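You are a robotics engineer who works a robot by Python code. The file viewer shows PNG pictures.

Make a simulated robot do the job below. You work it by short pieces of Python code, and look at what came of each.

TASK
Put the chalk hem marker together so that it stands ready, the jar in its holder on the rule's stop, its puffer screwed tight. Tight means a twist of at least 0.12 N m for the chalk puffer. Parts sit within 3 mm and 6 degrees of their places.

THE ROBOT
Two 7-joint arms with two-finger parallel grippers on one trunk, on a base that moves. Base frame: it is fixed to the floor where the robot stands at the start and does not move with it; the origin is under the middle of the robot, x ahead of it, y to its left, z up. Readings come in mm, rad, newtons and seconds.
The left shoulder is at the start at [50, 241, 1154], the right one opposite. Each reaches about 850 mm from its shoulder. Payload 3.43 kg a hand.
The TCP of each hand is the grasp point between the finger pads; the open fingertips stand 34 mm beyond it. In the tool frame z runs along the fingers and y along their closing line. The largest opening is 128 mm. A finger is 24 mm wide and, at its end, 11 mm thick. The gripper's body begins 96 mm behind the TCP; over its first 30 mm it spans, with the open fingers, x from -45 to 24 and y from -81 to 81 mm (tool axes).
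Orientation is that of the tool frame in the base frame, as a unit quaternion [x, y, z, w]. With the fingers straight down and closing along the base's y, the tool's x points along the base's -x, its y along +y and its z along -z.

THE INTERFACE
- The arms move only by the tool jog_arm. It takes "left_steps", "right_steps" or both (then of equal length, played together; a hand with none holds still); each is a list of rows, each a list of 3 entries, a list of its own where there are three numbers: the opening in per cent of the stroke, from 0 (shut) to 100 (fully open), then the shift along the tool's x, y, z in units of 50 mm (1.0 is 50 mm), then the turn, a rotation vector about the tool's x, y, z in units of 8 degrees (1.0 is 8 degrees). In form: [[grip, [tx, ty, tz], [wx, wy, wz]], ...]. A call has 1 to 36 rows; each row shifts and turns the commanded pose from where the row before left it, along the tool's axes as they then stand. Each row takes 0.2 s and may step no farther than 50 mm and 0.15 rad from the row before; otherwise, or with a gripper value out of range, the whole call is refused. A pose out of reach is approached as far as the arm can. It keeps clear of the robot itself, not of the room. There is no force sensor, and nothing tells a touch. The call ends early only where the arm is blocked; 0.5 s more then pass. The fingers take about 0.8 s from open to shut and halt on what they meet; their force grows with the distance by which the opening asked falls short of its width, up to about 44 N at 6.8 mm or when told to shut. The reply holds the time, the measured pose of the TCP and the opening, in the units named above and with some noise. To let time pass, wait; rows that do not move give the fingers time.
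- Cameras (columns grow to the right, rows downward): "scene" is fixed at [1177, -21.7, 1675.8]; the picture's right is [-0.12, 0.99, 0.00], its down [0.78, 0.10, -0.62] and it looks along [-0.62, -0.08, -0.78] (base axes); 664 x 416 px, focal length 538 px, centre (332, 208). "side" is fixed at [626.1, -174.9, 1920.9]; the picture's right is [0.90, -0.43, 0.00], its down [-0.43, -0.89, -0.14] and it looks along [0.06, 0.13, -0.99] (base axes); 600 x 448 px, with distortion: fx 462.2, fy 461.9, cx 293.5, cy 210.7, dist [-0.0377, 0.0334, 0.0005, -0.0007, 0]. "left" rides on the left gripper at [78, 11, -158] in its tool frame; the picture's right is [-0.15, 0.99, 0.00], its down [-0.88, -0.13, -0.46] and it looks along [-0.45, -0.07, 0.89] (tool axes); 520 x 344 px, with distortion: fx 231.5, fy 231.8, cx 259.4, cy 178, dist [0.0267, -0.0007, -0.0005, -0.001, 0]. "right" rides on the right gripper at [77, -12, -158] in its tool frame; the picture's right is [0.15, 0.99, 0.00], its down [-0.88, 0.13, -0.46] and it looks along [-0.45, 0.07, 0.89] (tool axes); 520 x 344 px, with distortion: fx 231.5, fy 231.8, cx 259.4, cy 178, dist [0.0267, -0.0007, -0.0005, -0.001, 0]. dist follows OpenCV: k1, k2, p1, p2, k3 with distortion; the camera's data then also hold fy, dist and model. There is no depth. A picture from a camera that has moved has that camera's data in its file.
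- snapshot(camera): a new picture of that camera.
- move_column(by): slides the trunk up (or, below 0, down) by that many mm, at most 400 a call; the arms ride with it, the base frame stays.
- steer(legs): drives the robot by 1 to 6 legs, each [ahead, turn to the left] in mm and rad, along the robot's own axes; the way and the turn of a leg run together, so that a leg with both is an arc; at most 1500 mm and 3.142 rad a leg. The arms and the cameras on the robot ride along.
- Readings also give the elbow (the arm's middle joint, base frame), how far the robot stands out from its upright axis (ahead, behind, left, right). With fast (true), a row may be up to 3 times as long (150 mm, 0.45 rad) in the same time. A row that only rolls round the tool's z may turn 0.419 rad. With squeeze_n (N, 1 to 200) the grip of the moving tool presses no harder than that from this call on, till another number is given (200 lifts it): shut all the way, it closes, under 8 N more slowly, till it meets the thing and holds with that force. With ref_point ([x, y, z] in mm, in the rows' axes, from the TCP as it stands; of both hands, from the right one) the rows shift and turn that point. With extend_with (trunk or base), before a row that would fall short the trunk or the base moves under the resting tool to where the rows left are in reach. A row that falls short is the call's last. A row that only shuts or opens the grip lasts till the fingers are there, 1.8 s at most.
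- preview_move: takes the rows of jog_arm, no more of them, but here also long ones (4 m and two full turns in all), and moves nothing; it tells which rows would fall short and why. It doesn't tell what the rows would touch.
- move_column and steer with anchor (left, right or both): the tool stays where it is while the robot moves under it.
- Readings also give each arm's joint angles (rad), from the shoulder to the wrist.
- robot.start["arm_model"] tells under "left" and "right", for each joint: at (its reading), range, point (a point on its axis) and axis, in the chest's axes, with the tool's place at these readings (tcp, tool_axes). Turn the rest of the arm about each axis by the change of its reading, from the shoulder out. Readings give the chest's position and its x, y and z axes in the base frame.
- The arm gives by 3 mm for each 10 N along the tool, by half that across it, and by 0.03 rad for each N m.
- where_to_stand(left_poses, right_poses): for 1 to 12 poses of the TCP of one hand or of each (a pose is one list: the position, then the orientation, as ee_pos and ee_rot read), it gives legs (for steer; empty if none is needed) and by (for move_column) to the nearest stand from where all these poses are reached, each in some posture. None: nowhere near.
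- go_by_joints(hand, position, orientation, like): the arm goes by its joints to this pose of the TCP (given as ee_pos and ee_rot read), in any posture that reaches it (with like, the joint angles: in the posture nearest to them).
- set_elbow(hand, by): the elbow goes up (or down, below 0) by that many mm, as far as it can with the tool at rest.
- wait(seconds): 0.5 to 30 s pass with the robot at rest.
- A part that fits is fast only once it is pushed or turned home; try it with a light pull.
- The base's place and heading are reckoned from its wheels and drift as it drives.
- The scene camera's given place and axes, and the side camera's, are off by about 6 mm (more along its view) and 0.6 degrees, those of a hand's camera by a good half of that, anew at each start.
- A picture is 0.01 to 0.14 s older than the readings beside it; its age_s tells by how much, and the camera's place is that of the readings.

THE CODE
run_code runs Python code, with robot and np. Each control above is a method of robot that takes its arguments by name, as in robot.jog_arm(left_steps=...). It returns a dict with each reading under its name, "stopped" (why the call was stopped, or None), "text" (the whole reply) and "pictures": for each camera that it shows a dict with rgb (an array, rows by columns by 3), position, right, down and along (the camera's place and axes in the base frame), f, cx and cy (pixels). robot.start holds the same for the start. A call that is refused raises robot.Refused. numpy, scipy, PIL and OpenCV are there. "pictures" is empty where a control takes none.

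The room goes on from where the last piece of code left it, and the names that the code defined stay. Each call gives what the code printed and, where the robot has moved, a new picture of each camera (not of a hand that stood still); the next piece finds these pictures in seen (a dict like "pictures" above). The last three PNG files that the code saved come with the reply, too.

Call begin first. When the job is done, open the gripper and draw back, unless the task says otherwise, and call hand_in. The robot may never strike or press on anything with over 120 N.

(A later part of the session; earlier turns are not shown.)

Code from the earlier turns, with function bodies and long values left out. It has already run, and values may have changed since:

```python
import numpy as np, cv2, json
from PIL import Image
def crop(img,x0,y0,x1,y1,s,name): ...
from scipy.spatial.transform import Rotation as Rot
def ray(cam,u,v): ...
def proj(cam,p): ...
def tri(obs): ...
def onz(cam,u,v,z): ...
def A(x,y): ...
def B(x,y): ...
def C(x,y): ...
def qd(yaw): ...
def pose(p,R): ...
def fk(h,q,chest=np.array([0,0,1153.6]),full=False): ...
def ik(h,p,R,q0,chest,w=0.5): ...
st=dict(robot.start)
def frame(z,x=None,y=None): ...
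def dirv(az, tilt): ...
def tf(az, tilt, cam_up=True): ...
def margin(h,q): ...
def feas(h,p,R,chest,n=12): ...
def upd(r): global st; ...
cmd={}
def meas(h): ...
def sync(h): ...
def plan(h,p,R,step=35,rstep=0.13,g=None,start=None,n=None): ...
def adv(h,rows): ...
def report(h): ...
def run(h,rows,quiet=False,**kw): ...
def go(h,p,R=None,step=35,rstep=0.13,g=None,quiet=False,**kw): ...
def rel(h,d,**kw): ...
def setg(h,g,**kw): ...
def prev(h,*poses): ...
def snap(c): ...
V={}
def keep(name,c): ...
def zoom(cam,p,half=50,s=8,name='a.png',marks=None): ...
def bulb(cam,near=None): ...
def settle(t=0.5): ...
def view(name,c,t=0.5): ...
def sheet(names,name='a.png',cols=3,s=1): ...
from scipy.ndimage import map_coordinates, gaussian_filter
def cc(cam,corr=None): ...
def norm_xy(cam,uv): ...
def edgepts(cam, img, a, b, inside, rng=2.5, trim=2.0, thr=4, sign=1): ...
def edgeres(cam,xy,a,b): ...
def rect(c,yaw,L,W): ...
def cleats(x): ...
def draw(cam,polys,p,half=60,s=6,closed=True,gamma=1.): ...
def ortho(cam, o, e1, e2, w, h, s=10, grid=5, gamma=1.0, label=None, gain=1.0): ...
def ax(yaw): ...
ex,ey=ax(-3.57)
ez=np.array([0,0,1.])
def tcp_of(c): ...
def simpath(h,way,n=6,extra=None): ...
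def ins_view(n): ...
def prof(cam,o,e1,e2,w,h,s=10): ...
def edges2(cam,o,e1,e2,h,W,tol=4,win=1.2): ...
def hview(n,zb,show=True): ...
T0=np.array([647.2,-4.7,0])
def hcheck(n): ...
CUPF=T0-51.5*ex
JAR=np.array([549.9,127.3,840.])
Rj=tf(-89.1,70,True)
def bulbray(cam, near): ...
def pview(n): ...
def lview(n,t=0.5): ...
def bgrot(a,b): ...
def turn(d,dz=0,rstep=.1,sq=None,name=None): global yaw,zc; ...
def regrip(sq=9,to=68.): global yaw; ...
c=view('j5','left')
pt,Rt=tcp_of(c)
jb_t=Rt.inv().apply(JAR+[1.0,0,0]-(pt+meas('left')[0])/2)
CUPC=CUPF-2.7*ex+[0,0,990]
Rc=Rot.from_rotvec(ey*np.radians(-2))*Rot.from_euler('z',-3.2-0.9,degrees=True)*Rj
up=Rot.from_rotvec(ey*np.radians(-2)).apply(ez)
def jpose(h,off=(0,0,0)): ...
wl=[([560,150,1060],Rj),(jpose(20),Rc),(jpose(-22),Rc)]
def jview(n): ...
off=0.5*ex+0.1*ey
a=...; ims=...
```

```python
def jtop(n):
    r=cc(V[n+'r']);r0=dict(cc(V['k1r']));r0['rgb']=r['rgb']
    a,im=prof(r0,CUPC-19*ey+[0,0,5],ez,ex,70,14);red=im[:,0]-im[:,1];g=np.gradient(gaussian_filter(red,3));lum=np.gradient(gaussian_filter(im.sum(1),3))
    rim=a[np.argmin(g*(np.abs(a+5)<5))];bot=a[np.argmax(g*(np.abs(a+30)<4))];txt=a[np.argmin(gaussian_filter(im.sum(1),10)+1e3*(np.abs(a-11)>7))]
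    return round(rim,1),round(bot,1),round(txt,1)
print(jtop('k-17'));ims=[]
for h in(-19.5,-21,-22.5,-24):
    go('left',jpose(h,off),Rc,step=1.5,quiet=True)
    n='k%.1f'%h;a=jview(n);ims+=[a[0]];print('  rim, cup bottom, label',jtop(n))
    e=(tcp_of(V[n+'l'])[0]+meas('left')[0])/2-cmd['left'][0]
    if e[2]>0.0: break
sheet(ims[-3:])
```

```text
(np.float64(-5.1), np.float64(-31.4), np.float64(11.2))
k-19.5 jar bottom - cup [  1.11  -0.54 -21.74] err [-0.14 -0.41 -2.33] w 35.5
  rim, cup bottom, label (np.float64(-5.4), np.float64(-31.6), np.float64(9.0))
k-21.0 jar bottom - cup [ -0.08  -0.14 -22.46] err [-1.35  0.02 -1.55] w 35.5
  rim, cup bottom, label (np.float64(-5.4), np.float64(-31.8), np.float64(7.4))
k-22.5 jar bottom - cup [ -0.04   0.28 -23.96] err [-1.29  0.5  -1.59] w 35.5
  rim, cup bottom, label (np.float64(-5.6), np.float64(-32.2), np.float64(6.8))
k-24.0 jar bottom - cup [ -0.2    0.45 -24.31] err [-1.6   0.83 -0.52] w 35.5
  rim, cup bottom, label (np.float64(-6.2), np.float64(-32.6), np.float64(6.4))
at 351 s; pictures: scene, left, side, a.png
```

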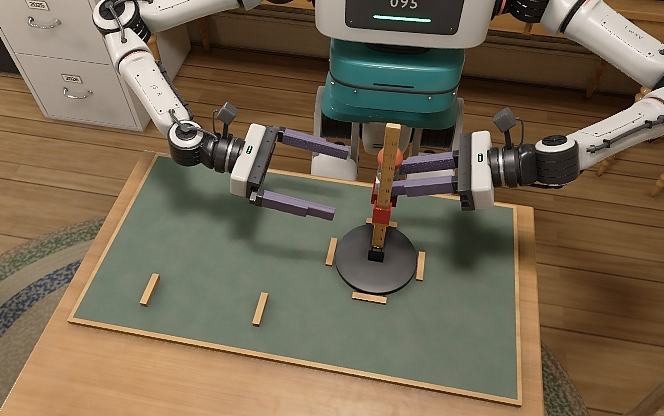

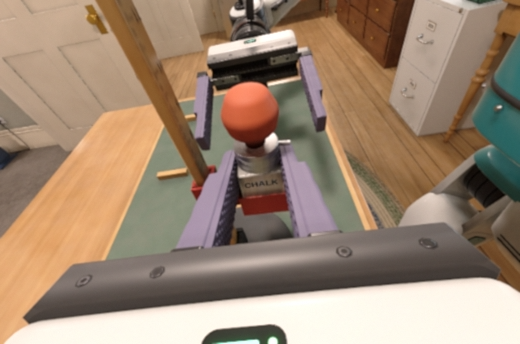

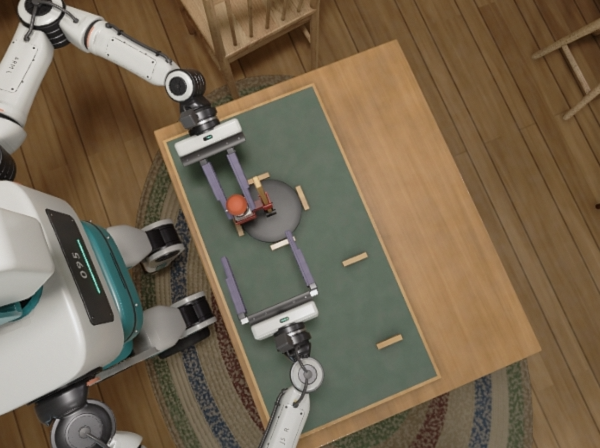

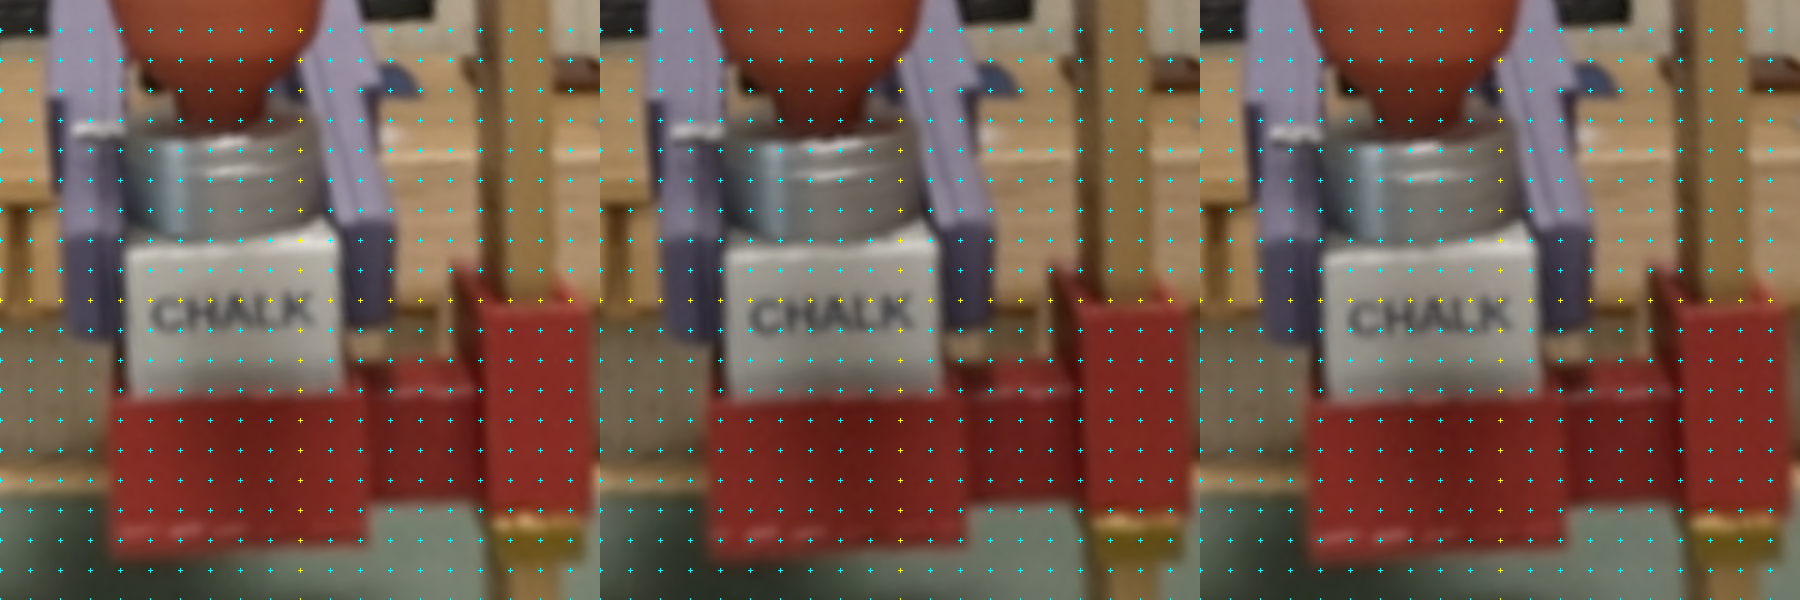

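```python
go('left',jpose(-21.7,off),Rc,step=1.5,quiet=True)
setg('left',32,quiet=True);setg('left',39,quiet=True)
a=jview('m1');print(jtop('m1'))
go('left',cmd['left'][0]-Rc.apply([0,0,65]),step=8,quiet=True)
b=jview('m2');print(jtop('m2'))
sheet([a[0],b[0],b[1]])
```

```text
m1 jar bottom - cup [  0.87   0.51 -23.47] err [-0.33  0.76 -1.91] w 50.2
(np.float64(-5.4), np.float64(-31.8), np.float64(7.0))
m2 jar bottom - cup [ 4.04 61.35 -0.47] err [ 0.24  0.68 -1.17] w 50.2
(np.float64(-5.2), np.float64(-31.8), np.float64(7.0))
at 357 s; pictures: scene, left, side, a.png
```

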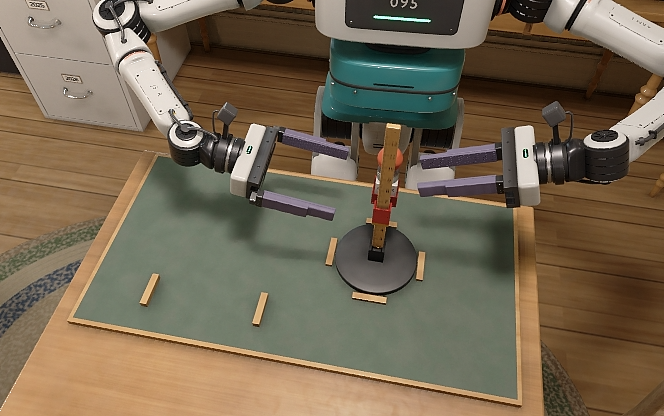

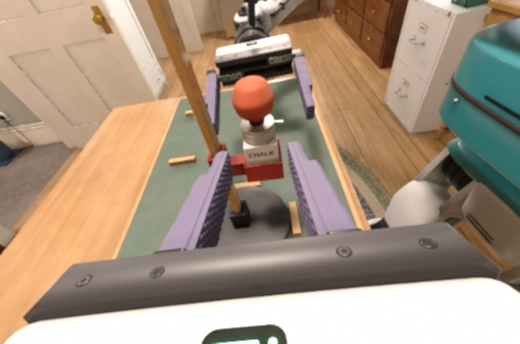

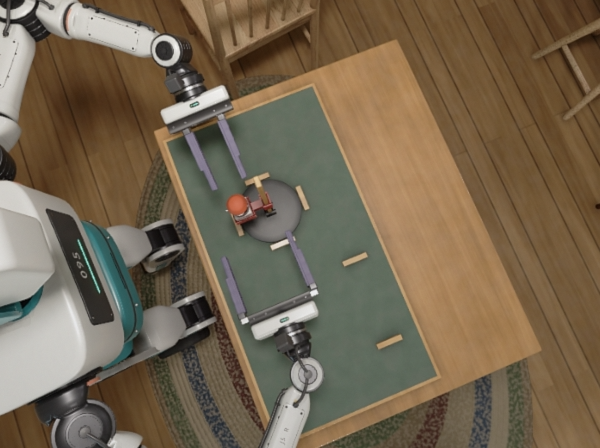

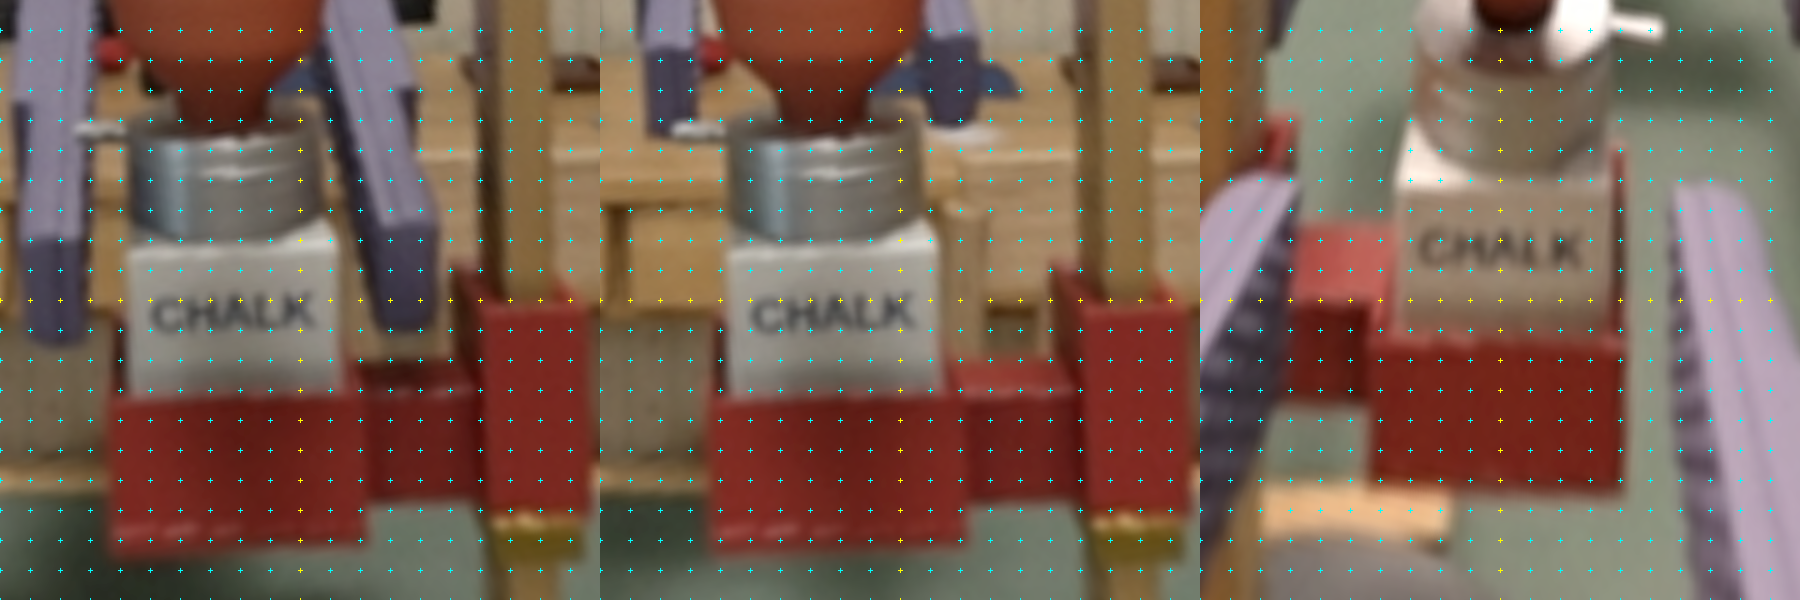

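```python
go('left',[600,170,1070],tf(-93.2,60,True),g=100,step=20,quiet=True)
go('right',[625,-130,925],tf(86.43,88,True),step=20,quiet=True)
view('f1','right')
go('right',[620,-230,1010],tf(86.43,88,True),step=20,quiet=True)
settle(3)
view('f2','right');view('f2l','left',0);report('left');report('right')
a=ortho(cc(V['f1']),T0-12*ey-25*ex+[0,0,945],ex,ez,130,220,5,grid=10,gamma=.8)
b=ortho(cc(V['f2']),T0-25*ex+[0,0,1010],ex,ez,220,366.7,3,grid=0,gamma=.8)[:1100]
Image.fromarray(np.hstack([a,b])).save('a.png')
r=cc(V['f2'])
print('rule centre x at heights',[(z,edges2(r,T0-9.5*ey+[0,0,z],ex,ez,14,9,4).round(1)) for z in(930,1030,1090)])
```

```text
left p [ 600.1  169.5 1068.4] err [ 0.1 -0.5 -1.6] rerr deg [-0.1  -0.09  0.45] w 128.2 q [ 1.47  1.21 -1.33  1.8   2.49 -1.19  1.99] chest z 1152.3
right p [ 624.7 -231.7 1013.5] err [ 4.7 -1.7  3.5] rerr deg [ 0.1  -0.23  0.42] w 127.7 q [ 1.02  1.24 -1.27  1.53 -0.12  1.23 -1.81] chest z 1152.3
rule centre x at heights [(930, array([-0.8, 10.1])), (1030, array([-1.4,  8.7])), (1090, array([-0.1, 16.6]))]
at 365 s; pictures: scene, right, left, side, a.png
```

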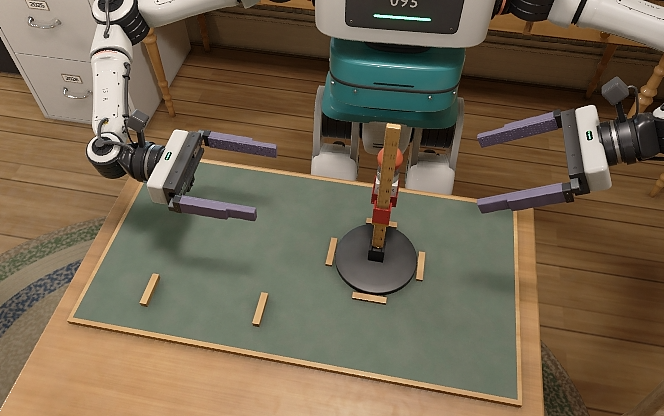

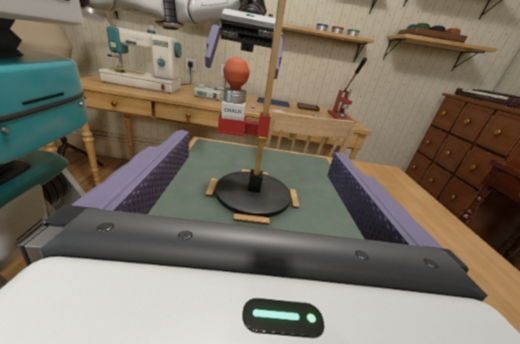

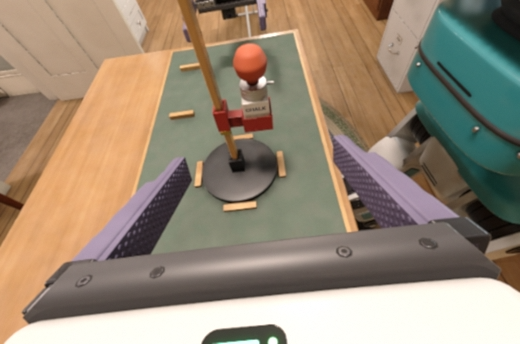

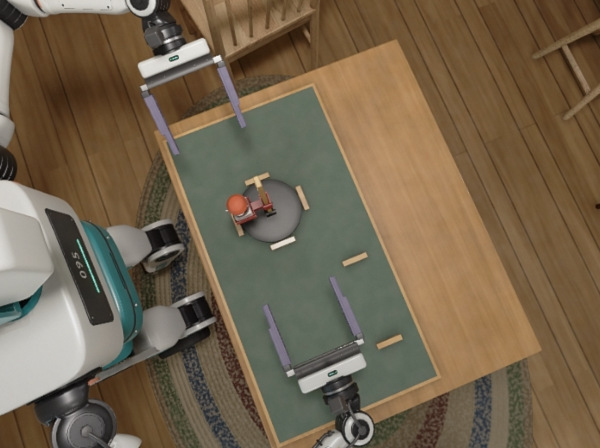

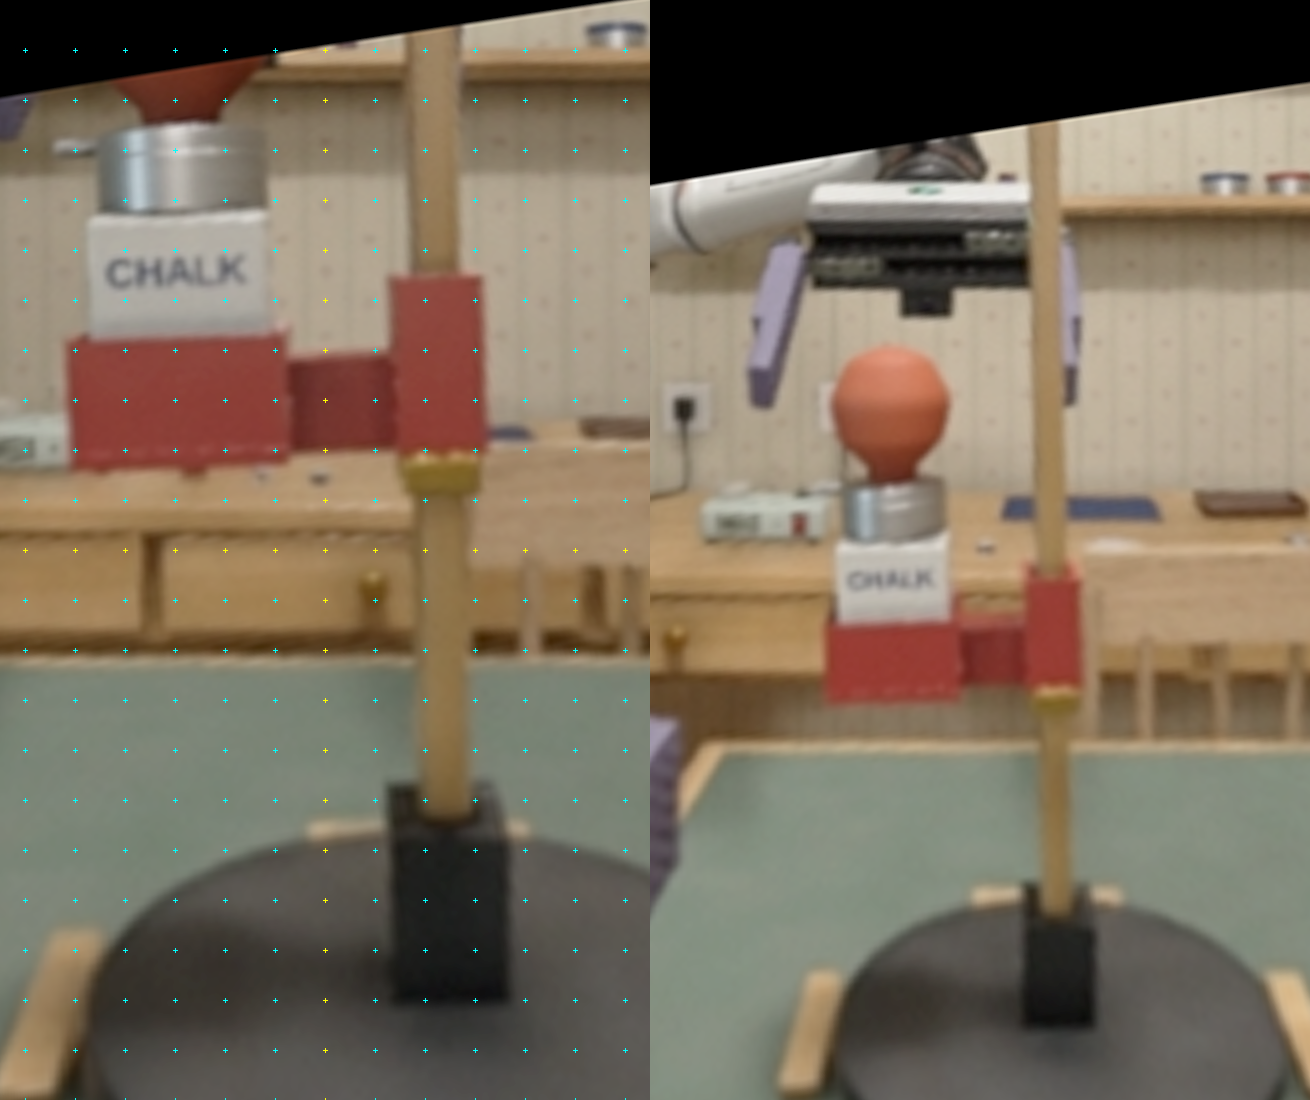

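Request:
hand_in()

```text
Handed in.
```

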